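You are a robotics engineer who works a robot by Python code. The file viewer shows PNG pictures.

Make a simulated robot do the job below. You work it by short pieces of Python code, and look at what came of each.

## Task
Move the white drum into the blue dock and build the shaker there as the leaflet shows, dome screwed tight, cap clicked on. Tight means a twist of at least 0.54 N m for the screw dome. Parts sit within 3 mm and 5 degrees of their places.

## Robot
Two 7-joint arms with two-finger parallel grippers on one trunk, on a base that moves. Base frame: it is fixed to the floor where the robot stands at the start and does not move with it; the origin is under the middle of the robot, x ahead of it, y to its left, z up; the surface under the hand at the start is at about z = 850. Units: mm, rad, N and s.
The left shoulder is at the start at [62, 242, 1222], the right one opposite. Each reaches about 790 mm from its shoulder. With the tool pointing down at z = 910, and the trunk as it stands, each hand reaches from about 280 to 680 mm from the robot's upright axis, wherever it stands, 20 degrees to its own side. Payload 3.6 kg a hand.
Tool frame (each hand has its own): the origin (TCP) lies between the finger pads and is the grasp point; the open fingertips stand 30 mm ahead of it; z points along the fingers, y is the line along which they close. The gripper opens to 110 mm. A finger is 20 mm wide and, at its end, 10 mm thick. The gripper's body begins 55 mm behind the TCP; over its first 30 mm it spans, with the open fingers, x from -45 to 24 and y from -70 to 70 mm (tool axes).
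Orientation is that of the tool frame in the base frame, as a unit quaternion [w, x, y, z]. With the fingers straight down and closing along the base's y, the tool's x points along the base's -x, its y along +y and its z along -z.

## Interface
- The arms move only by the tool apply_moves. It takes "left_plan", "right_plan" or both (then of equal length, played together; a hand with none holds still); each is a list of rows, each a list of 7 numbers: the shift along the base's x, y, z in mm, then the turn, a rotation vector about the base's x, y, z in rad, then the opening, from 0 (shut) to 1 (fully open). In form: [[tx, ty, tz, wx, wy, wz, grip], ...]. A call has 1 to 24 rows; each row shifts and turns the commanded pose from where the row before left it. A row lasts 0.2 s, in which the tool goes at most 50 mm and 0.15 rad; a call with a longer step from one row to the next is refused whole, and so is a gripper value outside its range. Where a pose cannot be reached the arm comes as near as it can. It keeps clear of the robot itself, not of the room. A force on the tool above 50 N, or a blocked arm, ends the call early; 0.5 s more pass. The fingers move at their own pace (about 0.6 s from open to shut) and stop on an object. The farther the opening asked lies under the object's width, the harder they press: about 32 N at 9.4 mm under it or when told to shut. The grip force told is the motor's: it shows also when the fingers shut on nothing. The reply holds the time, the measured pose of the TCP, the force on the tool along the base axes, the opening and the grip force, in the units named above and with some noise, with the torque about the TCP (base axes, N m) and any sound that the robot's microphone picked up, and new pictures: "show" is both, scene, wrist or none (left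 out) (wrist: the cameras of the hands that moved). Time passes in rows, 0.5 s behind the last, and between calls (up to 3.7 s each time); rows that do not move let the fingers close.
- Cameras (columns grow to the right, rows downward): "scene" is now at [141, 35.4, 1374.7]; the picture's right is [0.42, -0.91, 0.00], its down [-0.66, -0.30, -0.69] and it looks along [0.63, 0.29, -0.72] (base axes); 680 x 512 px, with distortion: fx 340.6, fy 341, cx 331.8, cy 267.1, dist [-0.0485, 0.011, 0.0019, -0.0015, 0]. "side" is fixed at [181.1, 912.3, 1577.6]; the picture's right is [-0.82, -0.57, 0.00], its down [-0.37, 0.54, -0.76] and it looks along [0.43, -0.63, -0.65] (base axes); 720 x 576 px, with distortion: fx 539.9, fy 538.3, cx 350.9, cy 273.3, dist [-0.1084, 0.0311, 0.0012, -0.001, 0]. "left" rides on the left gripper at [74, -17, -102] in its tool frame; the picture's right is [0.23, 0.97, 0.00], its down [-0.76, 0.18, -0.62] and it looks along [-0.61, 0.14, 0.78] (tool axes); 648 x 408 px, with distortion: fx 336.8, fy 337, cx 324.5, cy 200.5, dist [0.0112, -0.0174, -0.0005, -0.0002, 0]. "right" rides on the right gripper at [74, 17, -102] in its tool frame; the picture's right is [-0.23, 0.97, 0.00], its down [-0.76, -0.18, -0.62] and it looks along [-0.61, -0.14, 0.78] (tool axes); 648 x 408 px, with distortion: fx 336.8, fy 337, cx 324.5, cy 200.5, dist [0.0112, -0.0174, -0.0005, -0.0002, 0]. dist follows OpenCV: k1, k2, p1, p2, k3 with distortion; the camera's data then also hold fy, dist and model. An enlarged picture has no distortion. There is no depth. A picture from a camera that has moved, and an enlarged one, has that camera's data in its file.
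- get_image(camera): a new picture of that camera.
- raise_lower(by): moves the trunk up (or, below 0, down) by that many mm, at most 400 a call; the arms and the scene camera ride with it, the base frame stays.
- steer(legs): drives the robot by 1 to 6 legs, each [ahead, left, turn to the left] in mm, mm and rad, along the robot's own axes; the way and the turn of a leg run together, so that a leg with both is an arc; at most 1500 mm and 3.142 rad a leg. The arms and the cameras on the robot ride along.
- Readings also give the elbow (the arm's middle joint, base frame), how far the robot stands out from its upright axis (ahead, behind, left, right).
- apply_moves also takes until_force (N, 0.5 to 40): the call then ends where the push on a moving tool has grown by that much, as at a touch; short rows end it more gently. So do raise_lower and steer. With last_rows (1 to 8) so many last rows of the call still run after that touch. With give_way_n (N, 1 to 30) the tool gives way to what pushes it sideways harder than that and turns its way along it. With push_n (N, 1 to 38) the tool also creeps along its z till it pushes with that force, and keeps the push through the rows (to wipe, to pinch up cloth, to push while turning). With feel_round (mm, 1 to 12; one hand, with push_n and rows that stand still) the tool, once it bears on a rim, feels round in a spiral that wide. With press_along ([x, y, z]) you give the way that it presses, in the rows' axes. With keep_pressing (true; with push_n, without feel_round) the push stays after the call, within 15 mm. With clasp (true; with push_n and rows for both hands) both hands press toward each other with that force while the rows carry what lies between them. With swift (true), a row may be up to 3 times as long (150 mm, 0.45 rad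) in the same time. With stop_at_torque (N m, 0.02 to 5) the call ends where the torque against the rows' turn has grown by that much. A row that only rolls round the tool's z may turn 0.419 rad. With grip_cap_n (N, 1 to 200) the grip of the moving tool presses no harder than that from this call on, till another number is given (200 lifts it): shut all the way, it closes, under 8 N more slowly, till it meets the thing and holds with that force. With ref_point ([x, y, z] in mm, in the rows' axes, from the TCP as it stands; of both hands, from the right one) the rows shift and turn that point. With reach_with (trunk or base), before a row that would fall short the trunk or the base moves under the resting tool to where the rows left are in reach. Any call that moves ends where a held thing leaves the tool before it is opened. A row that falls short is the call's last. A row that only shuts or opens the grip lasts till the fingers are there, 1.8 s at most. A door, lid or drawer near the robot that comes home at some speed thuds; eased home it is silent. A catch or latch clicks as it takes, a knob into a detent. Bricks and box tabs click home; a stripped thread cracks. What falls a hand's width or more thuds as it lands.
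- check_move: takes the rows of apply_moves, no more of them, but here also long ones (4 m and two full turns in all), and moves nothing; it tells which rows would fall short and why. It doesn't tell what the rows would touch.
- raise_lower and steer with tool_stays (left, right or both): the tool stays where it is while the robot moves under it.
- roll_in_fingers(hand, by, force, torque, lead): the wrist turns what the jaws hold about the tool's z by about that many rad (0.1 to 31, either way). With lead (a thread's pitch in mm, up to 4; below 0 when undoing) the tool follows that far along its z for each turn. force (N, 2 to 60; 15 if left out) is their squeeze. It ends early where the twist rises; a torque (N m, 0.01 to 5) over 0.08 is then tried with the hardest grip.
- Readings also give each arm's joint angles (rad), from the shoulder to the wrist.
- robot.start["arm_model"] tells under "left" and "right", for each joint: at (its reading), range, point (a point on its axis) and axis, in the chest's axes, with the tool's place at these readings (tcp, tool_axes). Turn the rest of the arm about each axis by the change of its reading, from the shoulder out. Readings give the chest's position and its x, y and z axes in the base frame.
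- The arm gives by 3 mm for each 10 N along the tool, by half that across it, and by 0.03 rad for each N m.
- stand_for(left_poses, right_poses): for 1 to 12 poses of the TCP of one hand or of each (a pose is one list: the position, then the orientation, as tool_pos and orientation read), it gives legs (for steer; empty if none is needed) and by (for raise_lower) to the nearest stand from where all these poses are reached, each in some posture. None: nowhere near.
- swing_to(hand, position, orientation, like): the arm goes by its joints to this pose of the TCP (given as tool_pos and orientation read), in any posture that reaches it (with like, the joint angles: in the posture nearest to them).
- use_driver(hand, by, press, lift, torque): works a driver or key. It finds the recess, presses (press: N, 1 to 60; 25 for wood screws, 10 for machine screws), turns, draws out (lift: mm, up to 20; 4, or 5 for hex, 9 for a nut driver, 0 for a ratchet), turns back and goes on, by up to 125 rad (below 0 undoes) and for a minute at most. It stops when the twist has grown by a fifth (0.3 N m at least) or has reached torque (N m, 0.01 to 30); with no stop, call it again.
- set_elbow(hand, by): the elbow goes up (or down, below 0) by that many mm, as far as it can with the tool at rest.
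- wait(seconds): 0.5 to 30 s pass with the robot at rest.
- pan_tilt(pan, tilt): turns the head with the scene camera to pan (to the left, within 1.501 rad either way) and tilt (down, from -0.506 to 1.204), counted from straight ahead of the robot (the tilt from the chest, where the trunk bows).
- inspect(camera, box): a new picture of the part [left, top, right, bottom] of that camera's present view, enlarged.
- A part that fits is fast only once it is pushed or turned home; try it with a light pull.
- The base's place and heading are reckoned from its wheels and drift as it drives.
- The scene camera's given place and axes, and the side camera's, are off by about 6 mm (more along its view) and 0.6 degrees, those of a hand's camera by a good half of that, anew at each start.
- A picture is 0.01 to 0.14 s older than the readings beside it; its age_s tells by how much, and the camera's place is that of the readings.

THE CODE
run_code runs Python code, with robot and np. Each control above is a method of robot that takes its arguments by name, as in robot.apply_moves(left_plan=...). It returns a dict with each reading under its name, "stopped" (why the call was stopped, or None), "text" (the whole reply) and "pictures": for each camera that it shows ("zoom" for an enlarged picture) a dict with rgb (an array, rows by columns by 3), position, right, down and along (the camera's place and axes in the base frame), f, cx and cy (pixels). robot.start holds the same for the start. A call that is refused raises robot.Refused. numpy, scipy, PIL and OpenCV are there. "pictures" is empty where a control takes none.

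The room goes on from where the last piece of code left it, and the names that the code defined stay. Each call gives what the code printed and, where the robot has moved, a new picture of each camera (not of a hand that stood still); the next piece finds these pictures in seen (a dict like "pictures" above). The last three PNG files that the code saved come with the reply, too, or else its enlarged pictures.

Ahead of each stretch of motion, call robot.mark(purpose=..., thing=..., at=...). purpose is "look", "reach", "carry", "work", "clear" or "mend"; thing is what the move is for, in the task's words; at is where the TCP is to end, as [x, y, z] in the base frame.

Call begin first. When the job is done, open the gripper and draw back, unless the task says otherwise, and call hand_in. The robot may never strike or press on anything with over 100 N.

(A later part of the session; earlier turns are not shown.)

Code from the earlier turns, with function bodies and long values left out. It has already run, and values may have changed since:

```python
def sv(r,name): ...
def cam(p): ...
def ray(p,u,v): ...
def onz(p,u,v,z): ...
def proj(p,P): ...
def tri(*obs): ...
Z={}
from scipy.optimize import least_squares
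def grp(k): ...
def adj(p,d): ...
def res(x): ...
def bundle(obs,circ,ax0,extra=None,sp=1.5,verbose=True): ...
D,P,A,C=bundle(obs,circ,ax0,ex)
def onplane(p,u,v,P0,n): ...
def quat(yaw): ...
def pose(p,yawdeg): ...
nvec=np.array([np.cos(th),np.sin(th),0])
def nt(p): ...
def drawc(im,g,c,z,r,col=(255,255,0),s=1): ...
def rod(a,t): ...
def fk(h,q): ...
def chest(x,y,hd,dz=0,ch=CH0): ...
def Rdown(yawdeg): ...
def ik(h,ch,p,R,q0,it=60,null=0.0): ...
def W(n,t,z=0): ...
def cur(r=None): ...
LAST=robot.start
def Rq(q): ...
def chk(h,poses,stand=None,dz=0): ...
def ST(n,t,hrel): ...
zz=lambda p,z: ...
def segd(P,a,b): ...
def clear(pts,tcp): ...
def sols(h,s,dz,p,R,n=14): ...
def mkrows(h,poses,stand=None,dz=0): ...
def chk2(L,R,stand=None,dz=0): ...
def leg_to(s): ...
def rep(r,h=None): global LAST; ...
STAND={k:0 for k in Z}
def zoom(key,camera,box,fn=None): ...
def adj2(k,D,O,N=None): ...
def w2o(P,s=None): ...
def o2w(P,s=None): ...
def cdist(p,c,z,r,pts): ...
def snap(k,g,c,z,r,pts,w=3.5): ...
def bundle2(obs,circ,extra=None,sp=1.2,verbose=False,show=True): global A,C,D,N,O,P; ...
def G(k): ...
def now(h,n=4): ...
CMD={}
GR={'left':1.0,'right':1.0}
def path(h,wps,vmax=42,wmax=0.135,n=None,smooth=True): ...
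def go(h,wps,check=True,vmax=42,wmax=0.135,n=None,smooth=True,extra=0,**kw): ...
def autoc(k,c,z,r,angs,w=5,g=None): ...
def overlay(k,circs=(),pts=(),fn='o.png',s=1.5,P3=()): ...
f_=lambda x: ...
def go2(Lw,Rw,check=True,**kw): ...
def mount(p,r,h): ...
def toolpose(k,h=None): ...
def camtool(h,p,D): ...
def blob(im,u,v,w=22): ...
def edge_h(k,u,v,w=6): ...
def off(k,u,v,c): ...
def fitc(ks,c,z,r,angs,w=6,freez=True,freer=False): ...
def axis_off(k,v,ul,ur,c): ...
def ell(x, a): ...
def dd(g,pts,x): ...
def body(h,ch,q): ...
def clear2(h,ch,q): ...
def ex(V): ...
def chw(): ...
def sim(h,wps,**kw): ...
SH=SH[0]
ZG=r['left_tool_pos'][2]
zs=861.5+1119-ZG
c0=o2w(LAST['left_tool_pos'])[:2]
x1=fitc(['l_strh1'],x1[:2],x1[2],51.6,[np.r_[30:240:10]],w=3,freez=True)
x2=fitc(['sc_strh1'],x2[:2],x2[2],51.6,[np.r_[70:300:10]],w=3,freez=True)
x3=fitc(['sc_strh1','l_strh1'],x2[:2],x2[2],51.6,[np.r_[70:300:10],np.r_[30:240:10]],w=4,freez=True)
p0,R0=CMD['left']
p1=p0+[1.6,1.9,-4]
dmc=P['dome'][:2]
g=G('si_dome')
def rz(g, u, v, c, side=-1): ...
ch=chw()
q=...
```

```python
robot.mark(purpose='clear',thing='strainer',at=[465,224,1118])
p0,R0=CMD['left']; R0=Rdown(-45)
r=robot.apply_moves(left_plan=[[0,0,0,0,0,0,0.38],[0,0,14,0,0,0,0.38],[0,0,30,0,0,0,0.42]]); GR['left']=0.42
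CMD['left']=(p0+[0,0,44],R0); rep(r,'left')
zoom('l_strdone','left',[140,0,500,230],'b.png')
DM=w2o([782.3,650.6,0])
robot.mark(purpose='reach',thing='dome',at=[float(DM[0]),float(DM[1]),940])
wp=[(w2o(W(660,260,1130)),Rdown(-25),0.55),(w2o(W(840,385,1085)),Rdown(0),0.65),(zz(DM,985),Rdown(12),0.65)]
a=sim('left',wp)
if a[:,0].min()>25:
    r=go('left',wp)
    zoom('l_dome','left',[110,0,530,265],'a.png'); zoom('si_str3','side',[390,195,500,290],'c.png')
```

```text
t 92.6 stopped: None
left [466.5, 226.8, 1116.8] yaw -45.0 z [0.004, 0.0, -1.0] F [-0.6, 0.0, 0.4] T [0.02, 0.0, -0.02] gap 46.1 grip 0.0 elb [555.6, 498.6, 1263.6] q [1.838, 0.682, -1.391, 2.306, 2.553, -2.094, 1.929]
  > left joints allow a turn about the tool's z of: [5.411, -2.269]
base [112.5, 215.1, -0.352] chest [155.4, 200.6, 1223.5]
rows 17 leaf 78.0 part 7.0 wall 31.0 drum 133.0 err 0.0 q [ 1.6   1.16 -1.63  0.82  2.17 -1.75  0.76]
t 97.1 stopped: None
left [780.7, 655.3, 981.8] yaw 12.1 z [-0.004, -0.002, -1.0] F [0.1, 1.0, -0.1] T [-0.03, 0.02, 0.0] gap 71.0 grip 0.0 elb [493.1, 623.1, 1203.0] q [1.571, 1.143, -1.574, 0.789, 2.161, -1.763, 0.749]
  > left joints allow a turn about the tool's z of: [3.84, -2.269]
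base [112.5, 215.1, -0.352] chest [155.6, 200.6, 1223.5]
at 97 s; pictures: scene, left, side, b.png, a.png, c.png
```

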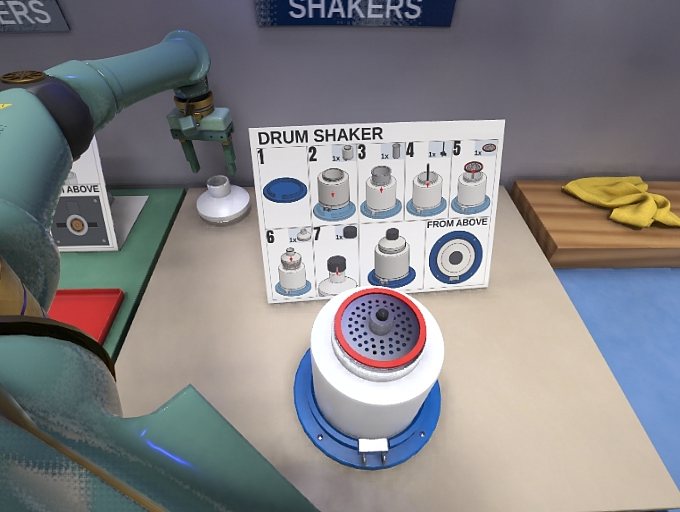

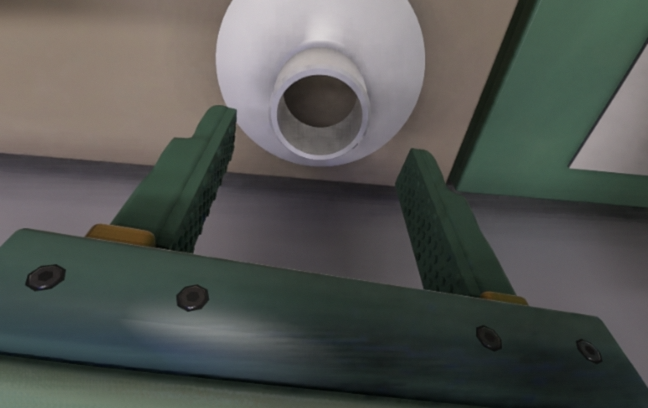

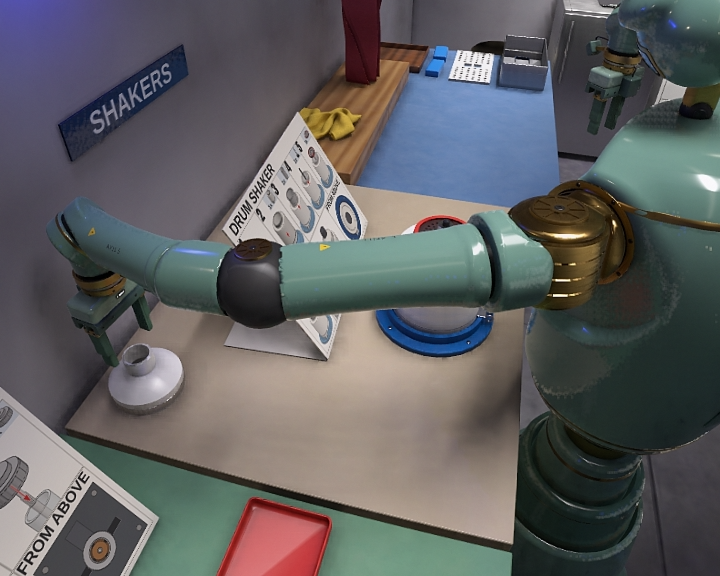

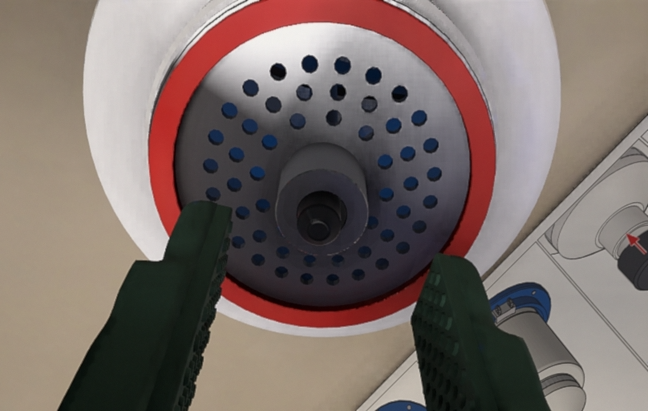

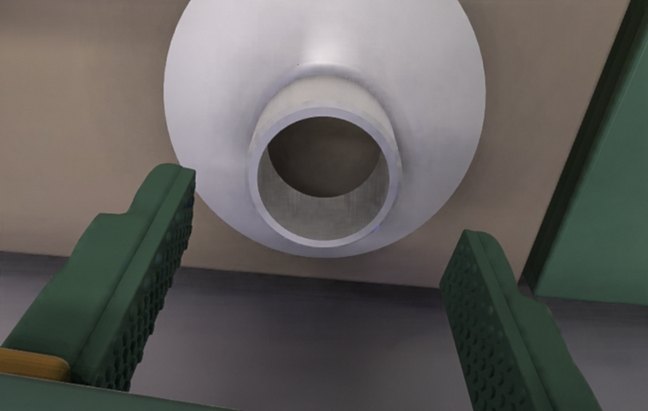

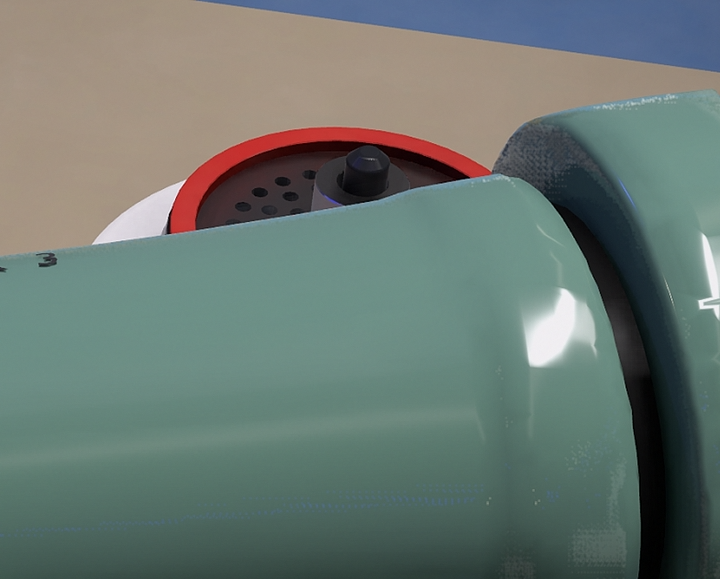

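```python
x=fitc(['l_dome'],np.array([782.3,650.6]),932.5,19.6,[np.arange(0,360,15)],w=6,freez=False,freer=True)
x=fitc(['l_dome'],x[:2],932.5,x[3],[np.arange(0,360,15)],w=3,freez=False,freer=True)
y=fitc(['l_dome'],x[:2],879,60.4,[np.r_[70:140:10,250:320:10,-20:50:10]],w=6,freez=False,freer=True)
tp,tR=toolpose('l_dome'); print('tool cam',o2w(tp),'reading',o2w(LAST['left_tool_pos']),'cmd',o2w(CMD['left'][0]))
zoom('sc_str4','scene',[315,275,445,395],'a.png')
a=fitc(['sc_str4'],A['lin'],1041,43.0,[np.r_[0:360:15]],w=5,freez=True,freer=True)
overlay('sc_str4',[(A['lin'],1041,51.6),(A['lin'],1041,43),(A['lin'],1011.3,78.7),(A['lin'],1011.3,54.5)],fn='a.png')
overlay('si_str3',[(A['lin'],1041,51.6),(A['lin'],1041,43)],fn='b.png')
```

```text
fit [781.5 649.8 932.5  20.1] rms 0.13 26
fit [781.5 649.8 932.5  20. ] rms 0.04 14
fit [781.5 650.  879.   60.9] rms 0.07 22
tool cam [784.13 652.32 982.33] reading [784.01 653.63 981.8 ] cmd [782.3 650.6 985. ]
fit [ 467.   224.7 1041.    43.3] rms 0.45 15
at 97 s; pictures: a.png, b.png
```

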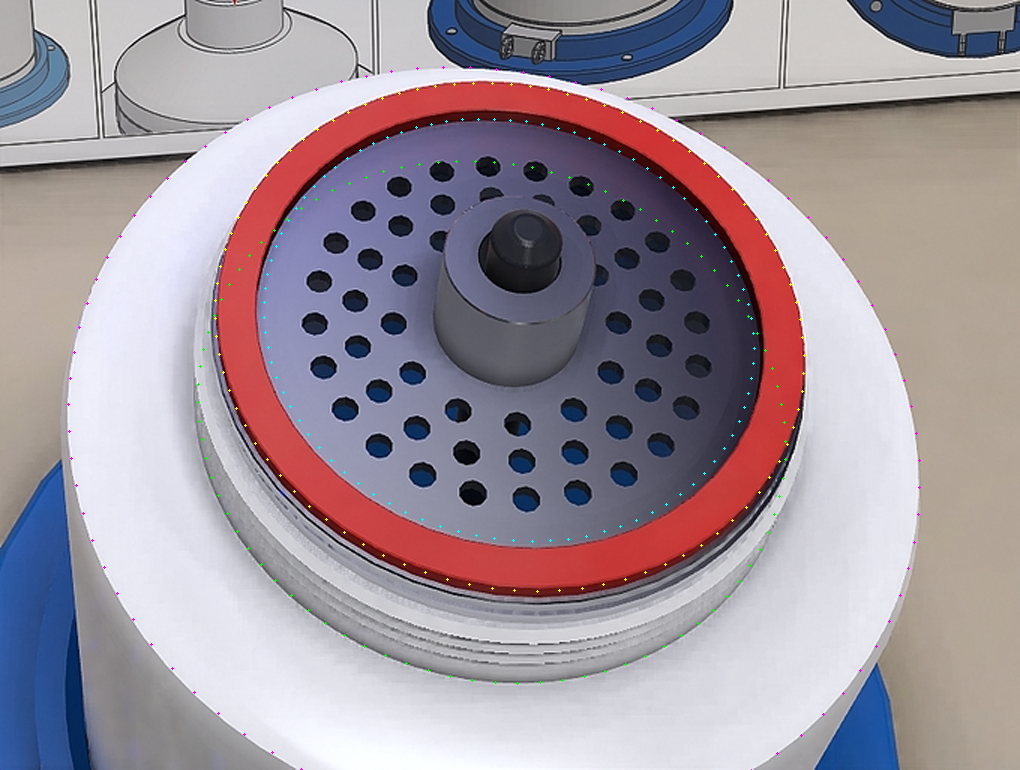

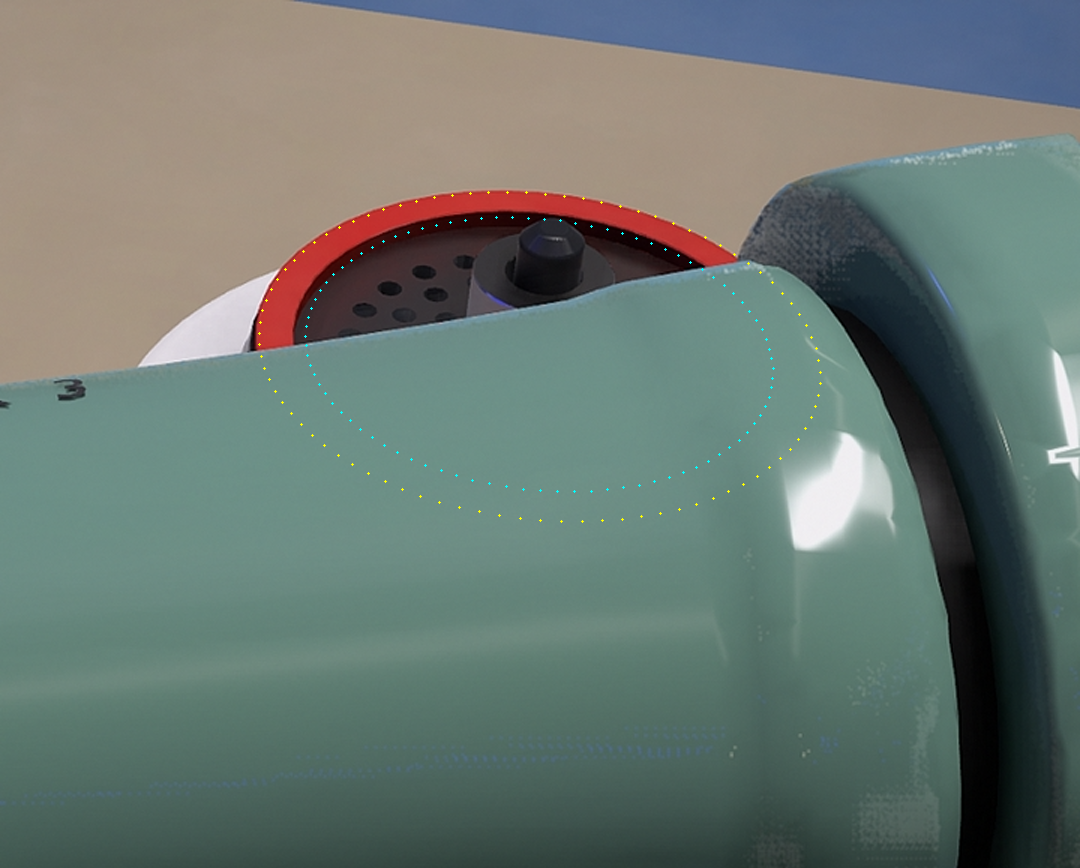

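```python
meas=(tp*2+np.array(LAST['left_tool_pos']))/3; CMD['left']=(meas,CMD['left'][1])
p1=zz(w2o([781.5,649.8,0]),940.5)
r=go('left',[(p1,None,0.6)],vmax=20)
r=robot.apply_moves(left_plan=[[0,0,0,0,0,0,0.0]]); GR['left']=0.0; rep(r,'left')
zoom('l_domeh0','left',[80,0,560,300],'a.png'); ZG=r['left_tool_pos'][2]
if 42<r['left_finger_gap']<50:
    DK=w2o(zz(A['lin'],0))
    robot.mark(purpose='carry',thing='dome',at=[float(DK[0]),float(DK[1]),1108])
    wp=[(zz(p1-nvec*10,985),None,None),(w2o(W(780,360,1125)),None,None),(w2o(W(600,190,1172)),None,None),(zz(DK,1168),Rdown(8),None),(zz(DK,1140),Rdown(8),None)]
    a=sim('left',wp)
    r=go('left',wp[:4])
    zoom('l_domeh1','left',[80,0,560,300],'b.png'); zoom('sc_domeh1','scene',[290,215,470,400],'c.png')
```

```text
t 98.9 stopped: None
left [777.6, 651.0, 943.3] yaw 12.1 z [-0.004, -0.0, -1.0] F [-0.7, -0.4, 0.1] T [0.01, 0.02, -0.02] gap 66.7 grip 0.1 elb [496.8, 621.5, 1188.5] q [1.471, 1.127, -1.567, 0.782, 2.138, -1.646, 0.702]
  > left joints allow a turn about the tool's z of: [3.665, -2.269]
base [112.6, 215.1, -0.352] chest [155.5, 200.7, 1223.5]
t 99.9 stopped: None
left [777.7, 650.6, 943.5] yaw 12.1 z [-0.004, -0.0, -1.0] F [-0.1, 0.4, 0.5] T [0.0, -0.06, 0.0] gap 46.4 grip 32.0 elb [498.0, 620.6, 1189.1] q [1.471, 1.127, -1.566, 0.78, 2.138, -1.648, 0.702]
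  > left_mean force: [0.32, 0.18, 0.74]
  > right_mean force: [0.16, 0.12, -0.02]
  > left joints allow a turn about the tool's z of: [3.665, -2.269]
base [112.5, 215.1, -0.352] chest [155.3, 200.6, 1223.5]
rows 20 leaf 64.0 part 7.0 wall 34.0 drum 153.0 err 0.0 q [-0.63  2.54  1.11  2.27  2.56 -1.46  2.31]
t 105.3 stopped: None
left [466.9, 223.0, 1169.6] yaw 8.1 z [-0.008, -0.001, -1.0] F [-0.6, 0.0, -1.4] T [-0.04, -0.02, -0.01] gap 46.4 grip 32.4 elb [522.6, 504.7, 1365.8] q [2.279, 0.672, -1.691, 2.211, 2.669, -1.82, 2.557]
  > left joints allow a turn about the tool's z of: [5.76, -0.698]
base [112.5, 215.1, -0.352] chest [155.5, 200.2, 1223.2]
at 105 s; pictures: scene, left, side, a.png, b.png, c.png
```

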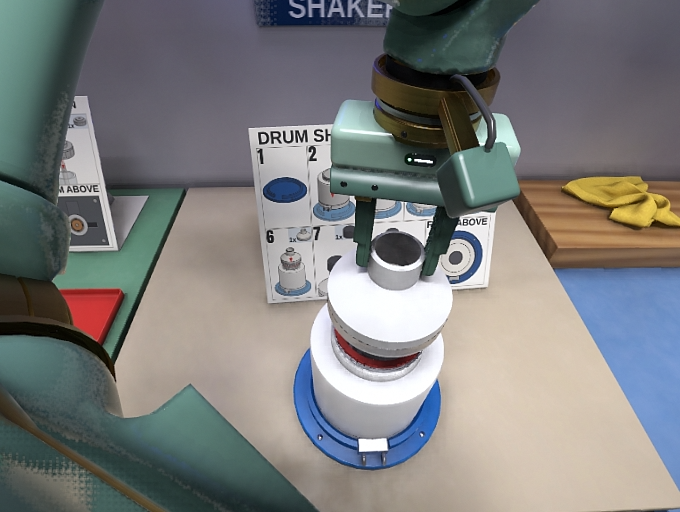

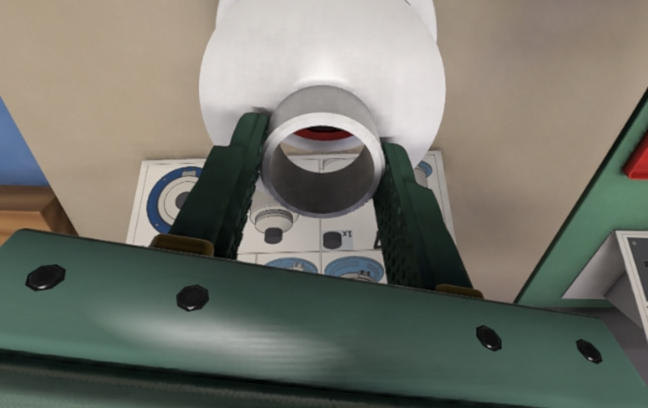

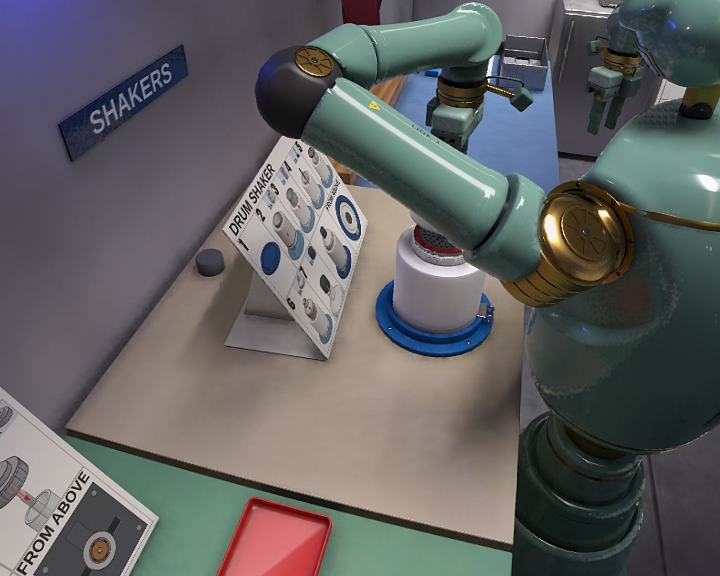

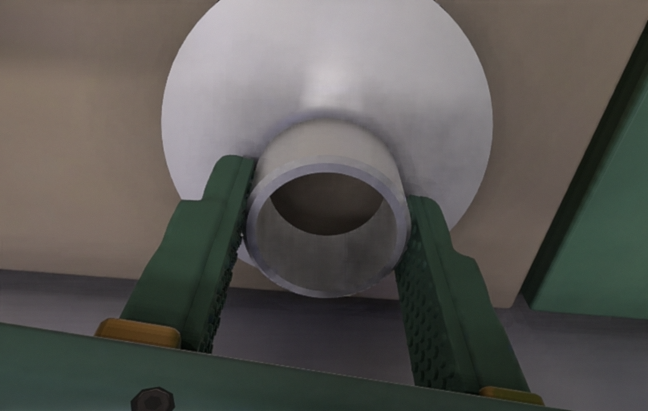

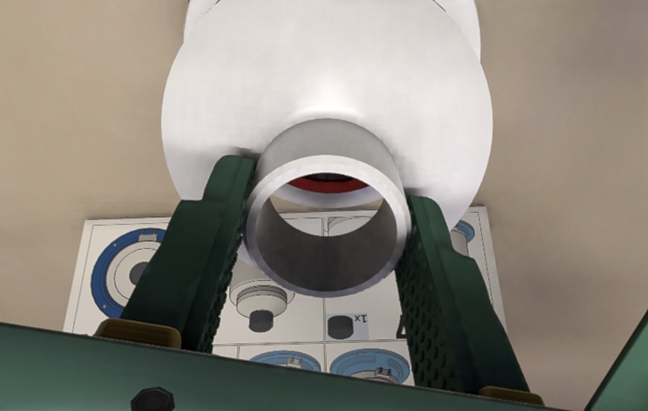

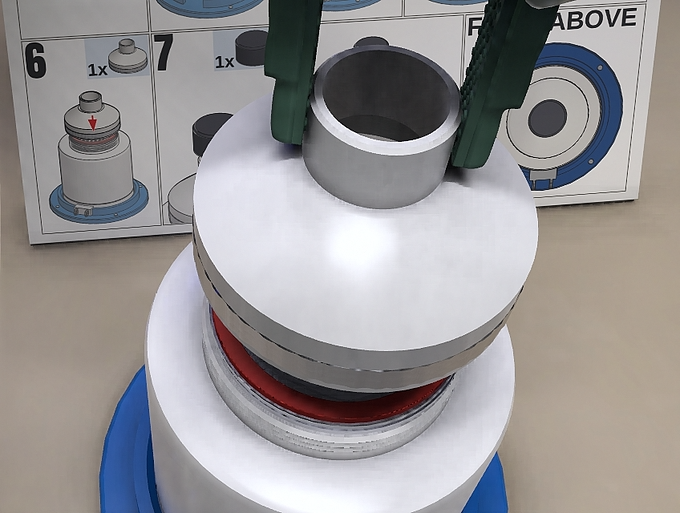

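```python
dzd=LAST['left_tool_pos'][2]-ZG; c0=o2w(LAST['left_tool_pos'])[:2]; print('tool',c0,dzd)
a=fitc(['sc_domeh1'],c0,879+dzd,60.9,[np.r_[90:320:10]],w=5,freez=True)
a=fitc(['sc_domeh1'],a[:2],a[2],60.9,[np.r_[90:320:10]],w=3,freez=True)
b=fitc(['sc_domeh1'],c0,932.5+dzd,20,[np.r_[0:360:20]],w=5,freez=True)
print('drum');d1=fitc(['sc_domeh1'],A['lin'],1011.3,78.7,[np.r_[90:150:6,250:300:6]],w=5,freez=False)
print('left');e1=fitc(['l_domeh1'],c0,879+dzd,60.9,[np.r_[70:150:8,250:310:8]],w=6,freez=True)
e2=fitc(['l_domeh1'],c0,932.5+dzd,20,[np.r_[0:360:15]],w=6,freez=True)
tp,tR=toolpose('l_domeh1'); print('tool from cam',o2w(tp),tR[:,2].round(4))
for e in (e1,e2): print('in tool',(tR.T@(w2o(e[:3])-tp)).round(1))
g=G('l_domeh1'); print('drum in left',[cdist(g,A['lin'],1011.3,78.7,[edge_h('l_domeh1',u,v,4)]).round(1) for u,v in [(184,30),(187,10),(480,40),(477,12)]])
overlay('sc_domeh1',[(a[:2],a[2],60.9),(A['lin'],1011.3,78.7),(A['lin'],1011.3,54.5)],fn='a.png')
```

```text
tool [468.22 222.79] 226.0999999999999
fit [ 468.1  222.5 1105.4   60.9] rms 2.61 17
fit [ 468.   222.5 1105.1   60.9] rms 0.97 16
fit [ 462.9  222.4 1162.8   20. ] rms 0.38 12
drum
fit [ 467.6  224.6 1011.3   78.7] rms 0.08 20
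left
fit [ 469.8  222.9 1106.7   60.9] rms 0.17 19
fit [ 469.8  222.6 1160.4   20. ] rms 0.33 14
tool from cam [ 469.43  222.47 1169.54] [-0.01  0.   -1.  ]
in tool [-0.8  0.1 62.8]
in tool [-0.4  0.1  9.1]
drum in left [array([-0.7]), array([-1.1]), array([0.5]), array([1.3])]
at 105 s; pictures: a.png
```

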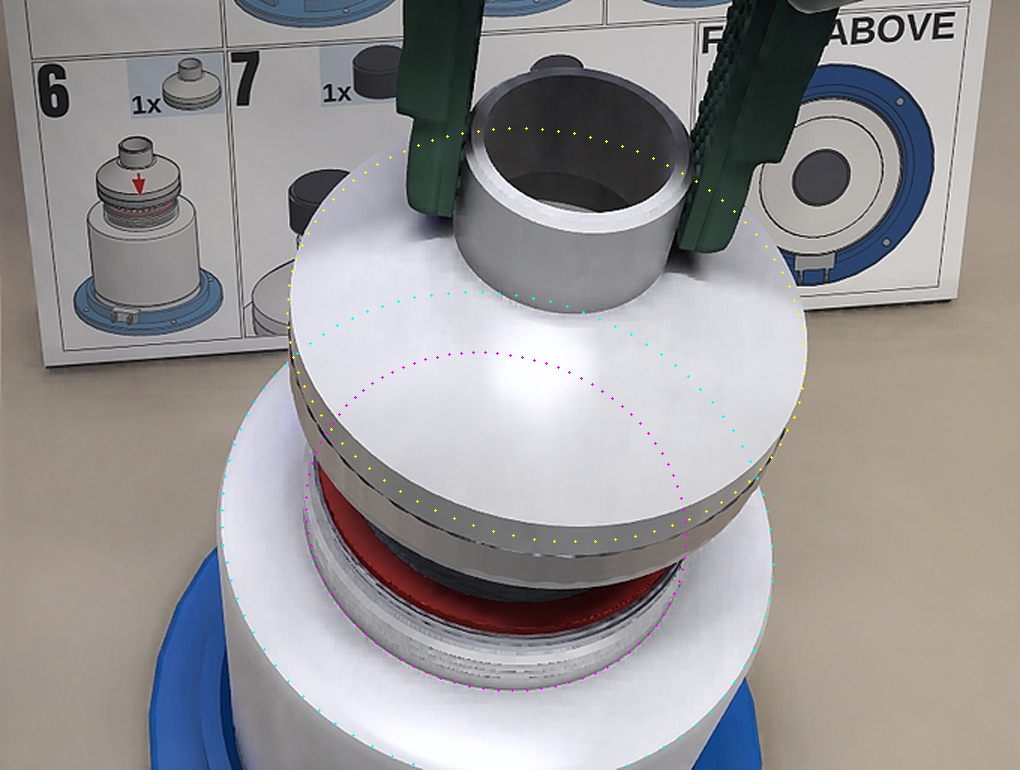

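```python
g=G('sc_domeh1')
pts=np.array([(293,310),(330,420),(400,480),(500,519),(580,526),(680,510),(760,460),(806,350),(775,225),(330,200)])/1.5
pts=snap('sc_domeh1',g,c0,1106,60.9,pts,w=4)
s=least_squares(lambda x:cdist(g,x[:2],x[2],60.9,pts),[468,223,1106],loss='soft_l1'); print(s.x,s.fun.round(1))
s=least_squares(lambda x:cdist(g,x[:2],1106,x[2],pts),[468,223,61],loss='soft_l1'); print(s.x,s.fun.round(1))
pts=np.array([(320,460),(400,535),(500,577),(580,587),(660,577),(750,505)])/1.5
pts=snap('sc_domeh1',g,c0,1080,62,pts,w=3)
s=least_squares(lambda x:cdist(g,x[:2],1079.5,x[2],pts),[468,223,62],loss='soft_l1'); print('skirt',s.x,s.fun.round(1))
```

```text
[ 470.19  222.71 1107.78] [-0.8  3.9 -0.2 -0.   0.4 -0.1 -0.4 -0.6  6.5 -0.3]
[471.63 222.78  61.31] [-0.8  3.9 -0.2 -0.   0.4 -0.1 -0.4 -0.6  6.5 -0.3]
skirt [472.27 222.08  62.4 ] [ 1.  -2.4 -1.8  1.   6.3 -0.8]
at 105 s; pictures: none, as the robot has not moved
```

```python
p0,R0=CMD['left']; p1=p0+[-2.4,1.7,-20]; R1=rod([0,1,0],-0.005)@R0
r=go('left',[(p1,R1,None),(zz(p1,1102),None,None)],vmax=6,smooth=False,until_force=5)
zoom('l_domeh2','left',[80,0,560,300],'b.png'); zoom('sc_domeh2','scene',[300,250,460,405],'c.png'); zoom('si_domeh2','side',[385,190,505,300],'a.png');
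```

```text
t 108.6 stopped: stopped in row 13 (left hand): the force on the tool changed by as much as was asked; the commanded pose now lies on the row's line, as far along as the tool got
left [464.2, 225.1, 1111.6] yaw 8.1 z [0.006, 0.004, -1.0] F [3.0, -0.1, -2.7] T [-0.03, -0.16, -0.04] gap 46.2 grip 31.2 elb [534.6, 501.7, 1335.3] q [2.159, 0.672, -1.747, 2.313, 2.445, -1.712, 2.595]
  > left joints allow a turn about the tool's z of: [6.283, -1.222]
  > stopped in row 13 (left hand): the force on the tool changed by as much as was asked; the commanded pose now lies on the row's line, as far along as the tool got
base [112.6, 215.1, -0.352] chest [156.1, 200.5, 1223.1]
at 109 s; pictures: scene, left, side, b.png, c.png, a.png
```

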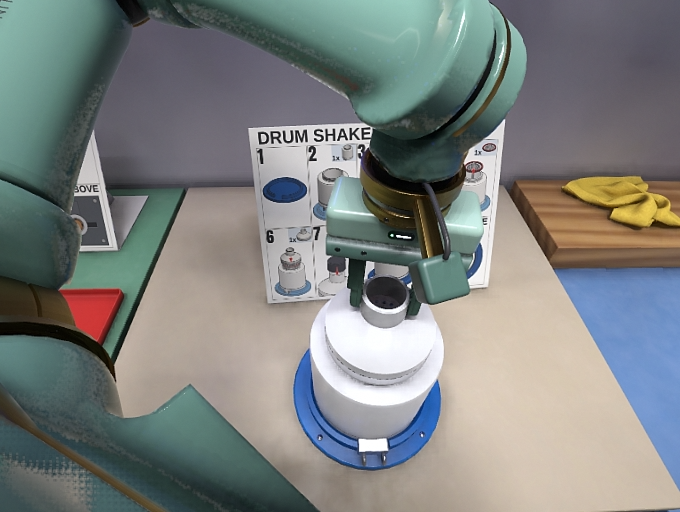

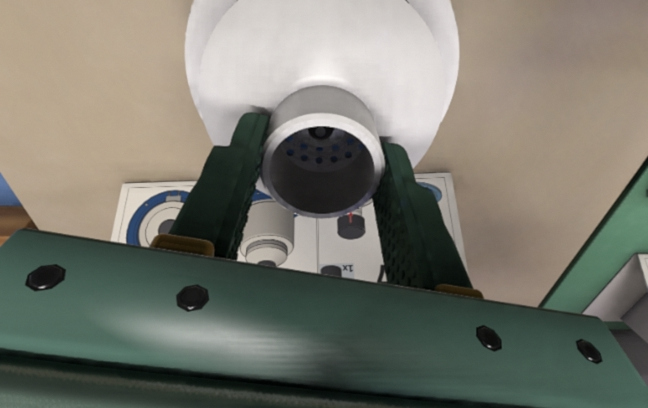

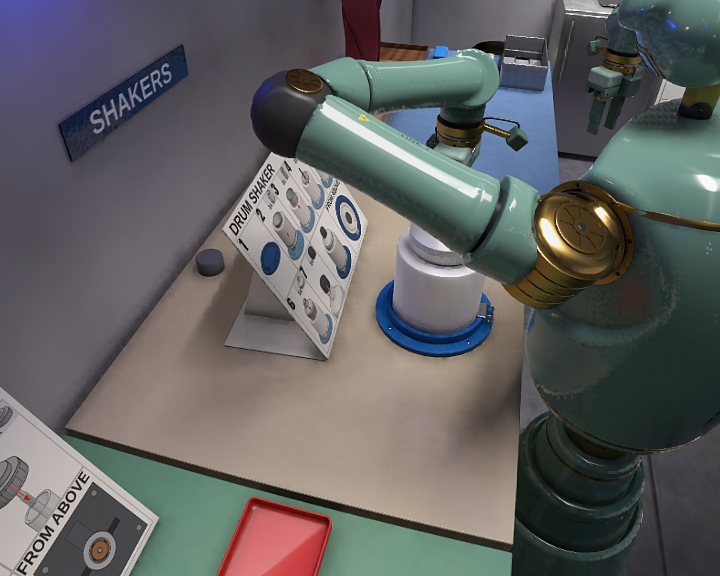

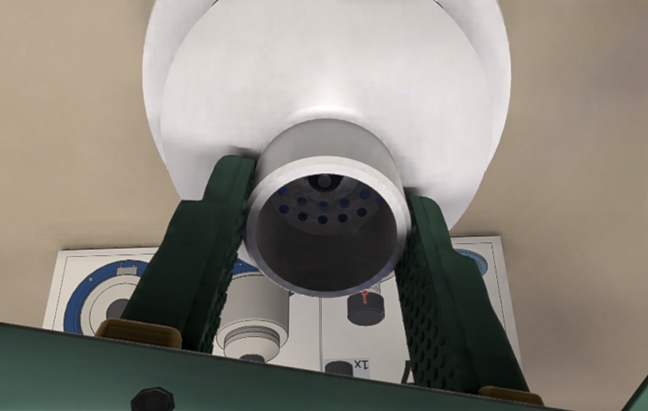

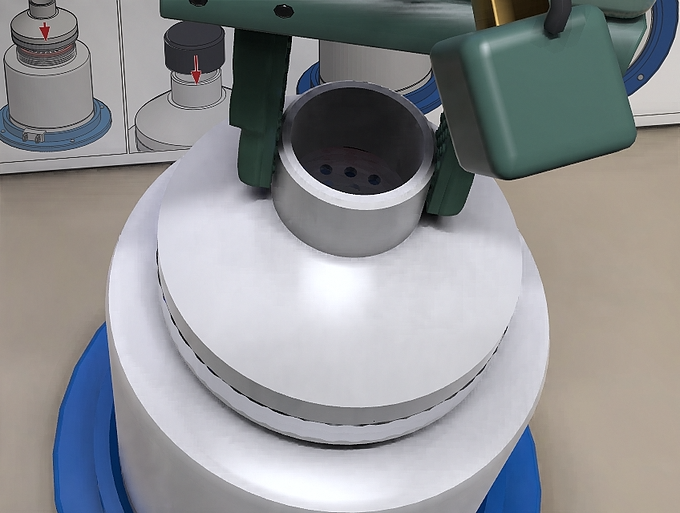

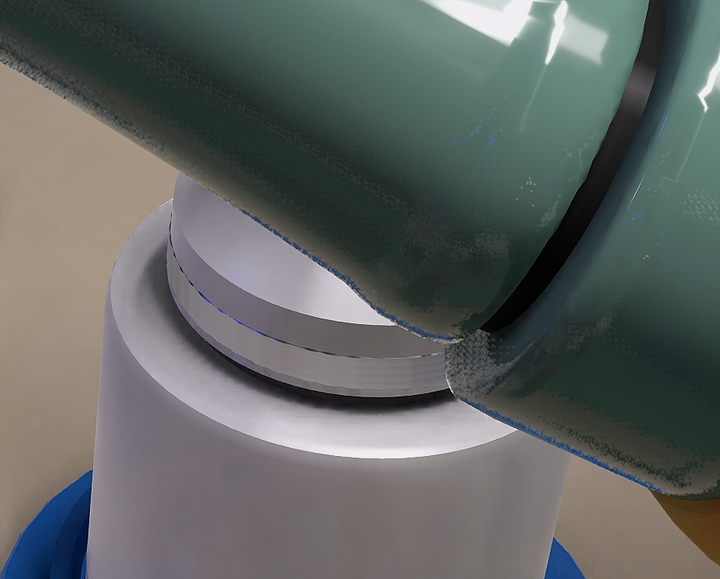

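```python
robot.mark(purpose='work',thing='dome',at=[466,224.7,1107])
rows=[[1.3,-0.4,0,0,0,-0.08,0]]+[[0,0,0,0,0,-0.24,0]]*10+[[0,0,0,0,0,-0.14,0]]*13
print(robot.check_move(left_plan=rows)['text'])
try:
    r=robot.apply_moves(left_plan=rows,push_n=5,stop_at_torque=0.18); rep(r,'left')
    zoom('si_domeh3','side',[385,190,505,300],'a.png');zoom('sc_domeh3','scene',[290,250,470,475],'c.png')
except robot.Refused as e: print('refused',e)
```

```text
every row is in reach
t 113.9 stopped: None
left [465.1, 222.9, 1109.5] yaw 121.8 z [-0.001, -0.002, -1.0] F [3.7, -2.5, 5.0] T [0.02, 0.02, 0.11] gap 45.7 grip 29.3 elb [562.5, 466.5, 1181.5] q [1.478, 0.578, -1.047, 2.309, 2.812, -2.635, -0.998]
  > left joints allow a turn about the tool's z of: [1.92, -5.585]
base [112.6, 215.1, -0.352] chest [156.0, 199.3, 1224.5]
at 114 s; pictures: scene, left, side, a.png, c.png
```

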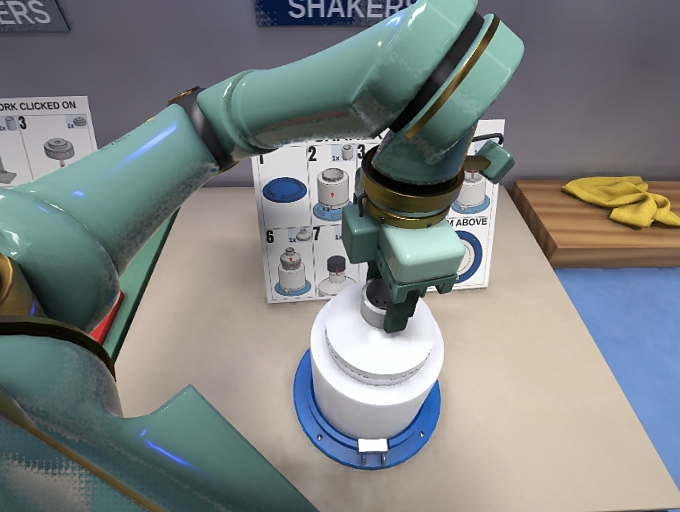

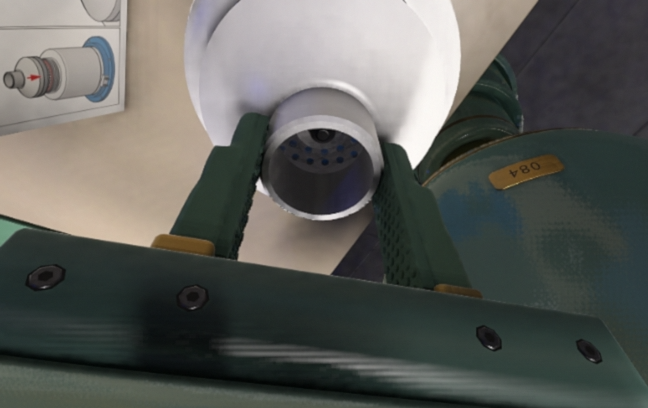

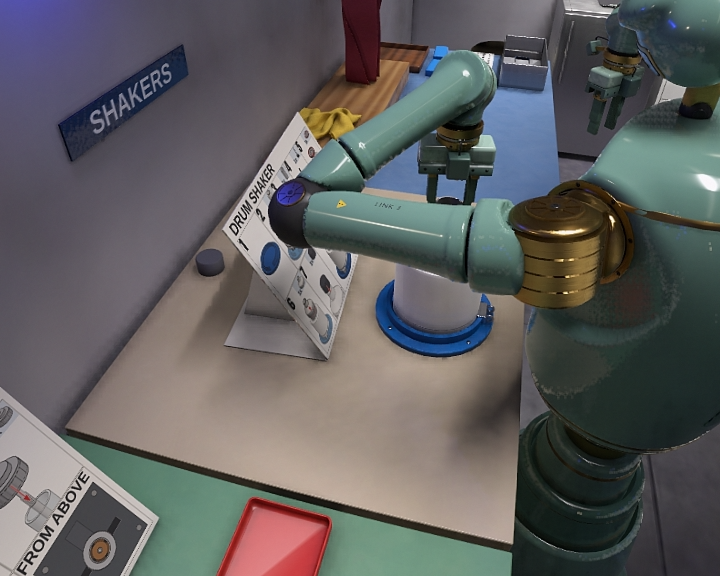

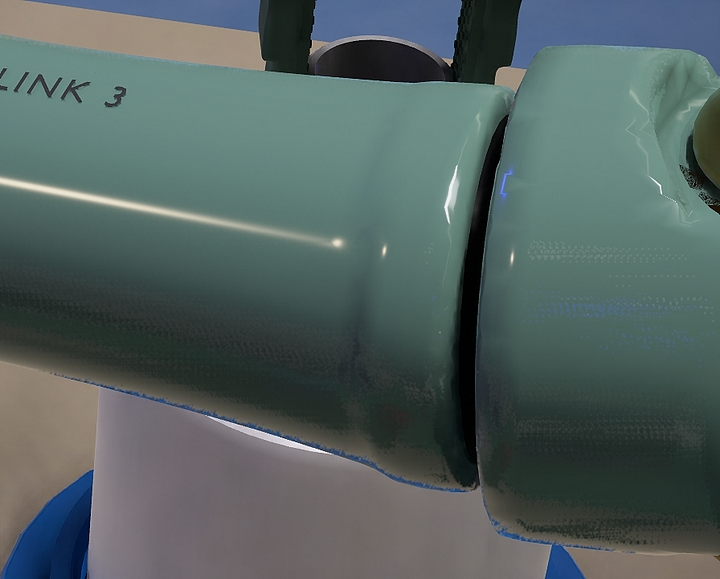

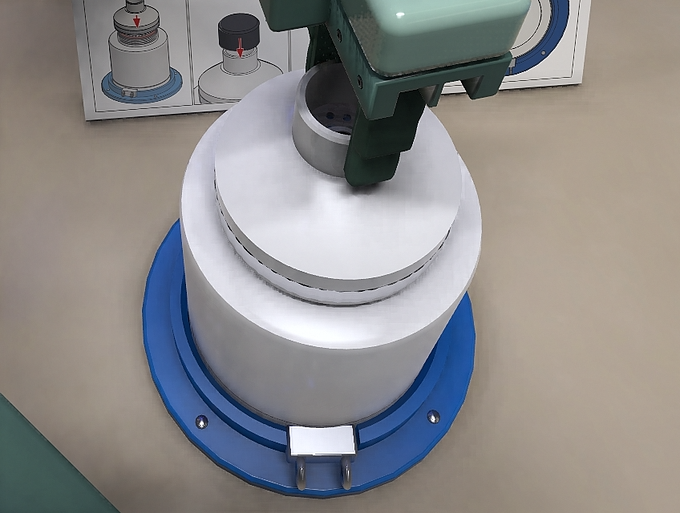

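```python
rows=[[0.5,-0.3,0,0,0,-0.075,0]]*2+[[0,0,0,0,0,-0.075,0]]*22
print(robot.check_move(left_plan=rows)['text'])
r=robot.apply_moves(left_plan=rows,push_n=5,stop_at_torque=0.3); rep(r,'left');
```

```text
every row is in reach
t 119.0 stopped: None
left [465.5, 223.9, 1108.8] yaw 18.9 z [0.0, -0.002, -1.0] F [-0.7, 0.9, 4.4] T [0.05, 0.03, 0.09] gap 45.7 grip 30.4 elb [560.9, 462.2, 1169.4] q [1.44, 0.559, -1.012, 2.309, 2.883, -2.737, -2.702]
  > left joints allow a turn about the tool's z of: [0.175, -6.283]
base [112.6, 215.1, -0.352] chest [154.9, 200.2, 1224.6]
at 119 s; pictures: scene, left, side
```

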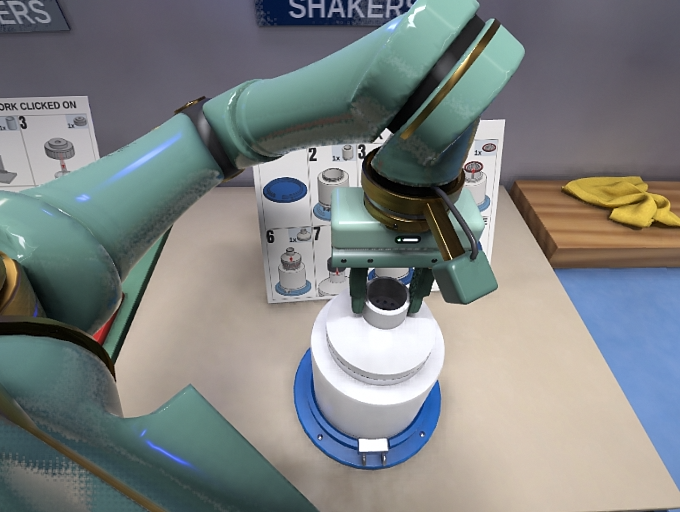

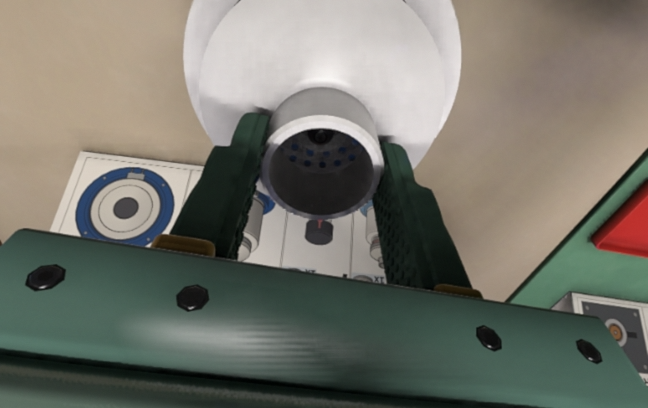

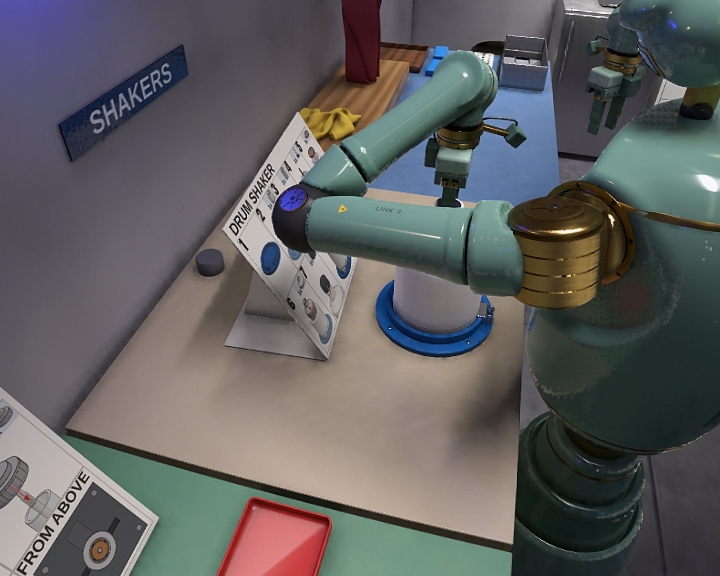

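```python
rows=[[0,0,0,0,0,0,0.58],[0,0,0,0,0,0.2,0.58]]+[[0,0,0,0,0,0.41,0.58]]*9+[[0,0,0,0,0,0.2,0.55],[0,0,0,0,0,0,0.0]]
print(robot.check_move(left_plan=rows)['text'])
r=robot.apply_moves(left_plan=rows); rep(r,'left')
rows=[[0,0,0,0,0,-0.1,0]]*24
r=robot.apply_moves(left_plan=rows,push_n=5,stop_at_torque=0.35); rep(r,'left');
```

```text
every row is in reach
t 123.4 stopped: None
left [465.8, 223.2, 1105.9] yaw -107.0 z [0.003, -0.0, -1.0] F [-1.4, 1.2, 1.2] T [-0.05, 0.01, 0.02] gap 46.4 grip 32.0 elb [526.5, 500.4, 1362.5] q [2.272, 0.644, -1.897, 2.311, 2.407, -1.553, 0.475]
  > left joints allow a turn about the tool's z of: [4.363, -3.316]
base [112.5, 215.2, -0.352] chest [154.9, 199.9, 1224.9]
t 128.6 stopped: None
left [464.2, 224.7, 1105.7] yaw 115.6 z [-0.001, -0.002, -1.0] F [-0.9, 0.0, 3.5] T [0.07, 0.05, 0.09] gap 46.4 grip 31.8 elb [560.5, 497.2, 1259.7] q [1.81, 0.681, -1.419, 2.313, 2.492, -2.059, -1.571]
  > left joints allow a turn about the tool's z of: [1.92, -5.585]
base [112.6, 215.1, -0.352] chest [154.9, 200.0, 1224.9]
at 129 s; pictures: scene, left, side
```

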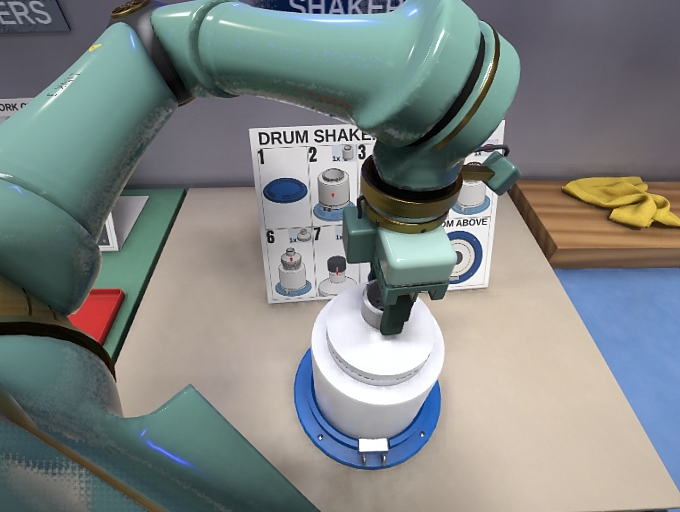

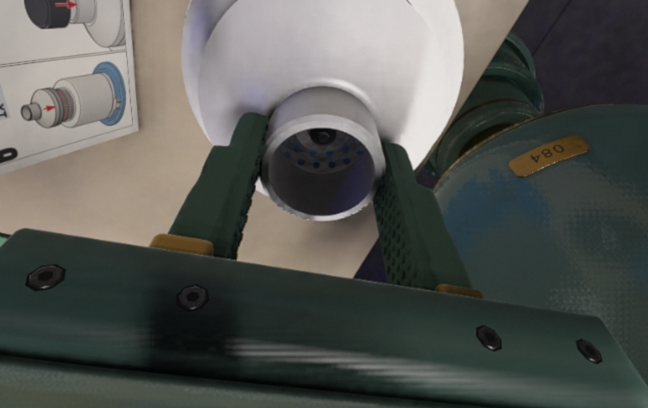

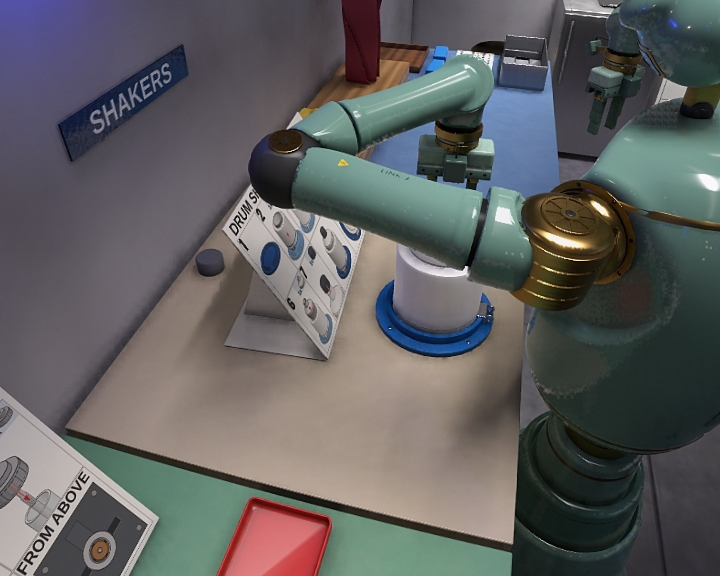

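```python
zoom('sc_domeh4','scene',[300,250,460,405],'c.png')
def domez(k,z0):
    g=G(k); c=A['lin']
    ang=np.r_[150:240:8]
    p1=autoc(k,c,z0,60.9,ang,w=5); s=least_squares(lambda x:cdist(g,c,x[0],60.9,p1),[z0],loss='soft_l1')
    p2=autoc(k,c,1011.3,78.7,np.r_[130:260:8],w=4); s2=least_squares(lambda x:cdist(g,c,x[0],78.7,p2),[1011.3],loss='soft_l1')
    print(k,'dome rim %.1f drum shoulder %.1f diff %.1f'%(s.x[0],s2.x[0],s.x[0]-s2.x[0]),len(p1),len(p2),np.abs(s.fun).mean().round(2))
    return p1+p2
domez('sc_domeh2',1049); domez('sc_domeh3',1047); pts=domez('sc_domeh4',1045)
overlay('sc_domeh4',pts=pts,fn='c.png')
```

```text
sc_domeh2 dome rim 1047.4 drum shoulder 1008.3 diff 39.1 11 15 0.6
sc_domeh3 dome rim 1046.2 drum shoulder 1009.9 diff 36.3 11 17 0.08
sc_domeh4 dome rim 1044.1 drum shoulder 1010.7 diff 33.4 12 14 0.21
at 129 s; pictures: c.png
```

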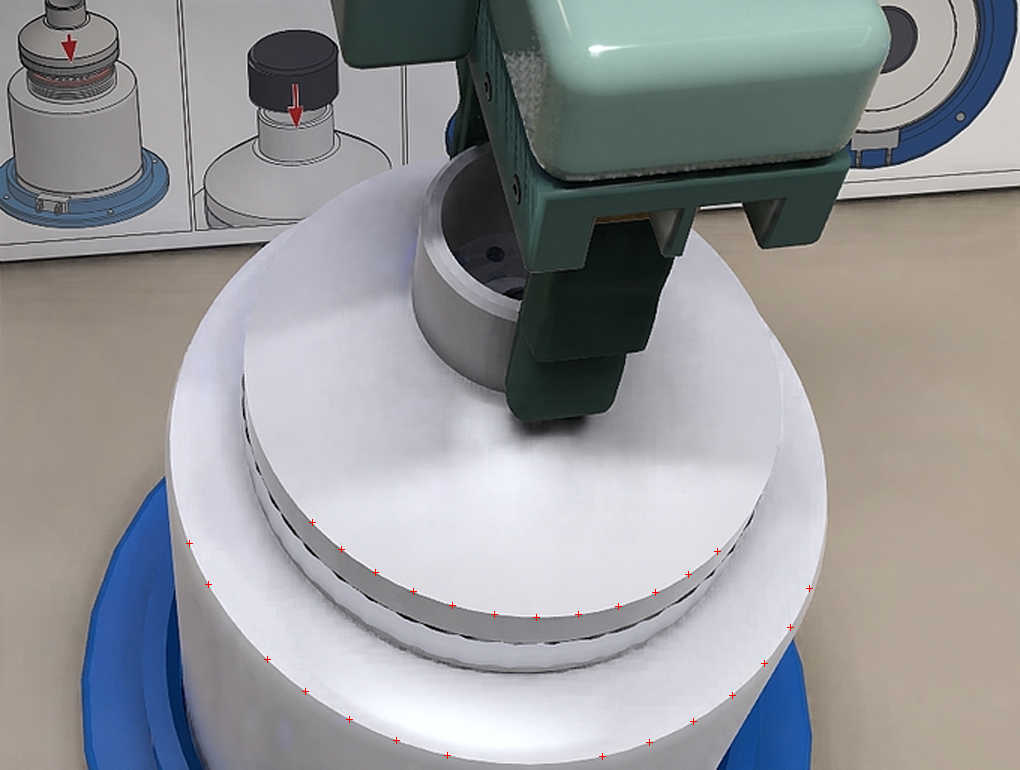

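```python
rows=[[0,0,0,0,0,-0.1,0]]*18
print(robot.check_move(left_plan=rows)['text'])
r=robot.apply_moves(left_plan=rows,push_n=5,stop_at_torque=0.25); rep(r,'left');
```

```text
every row is in reach
t 131.6 stopped: stopped in row 13 (left hand): the torque grew by the amount asked; the commanded pose is now the measured one
left [465.5, 224.9, 1103.7] yaw 52.0 z [0.003, 0.004, -1.0] F [0.3, 0.9, 0.7] T [-0.01, 0.01, -0.15] gap 46.5 grip 32.1 elb [562.7, 485.8, 1214.1] q [1.618, 0.639, -1.22, 2.311, 2.601, -2.328, -2.482]
  > left joints allow a turn about the tool's z of: [0.873, -6.283]
  > stopped in row 13 (left hand): the torque grew by the amount asked; the commanded pose is now the measured one
base [112.5, 215.1, -0.352] chest [155.1, 200.0, 1224.9]
at 132 s; pictures: scene, left, side
```

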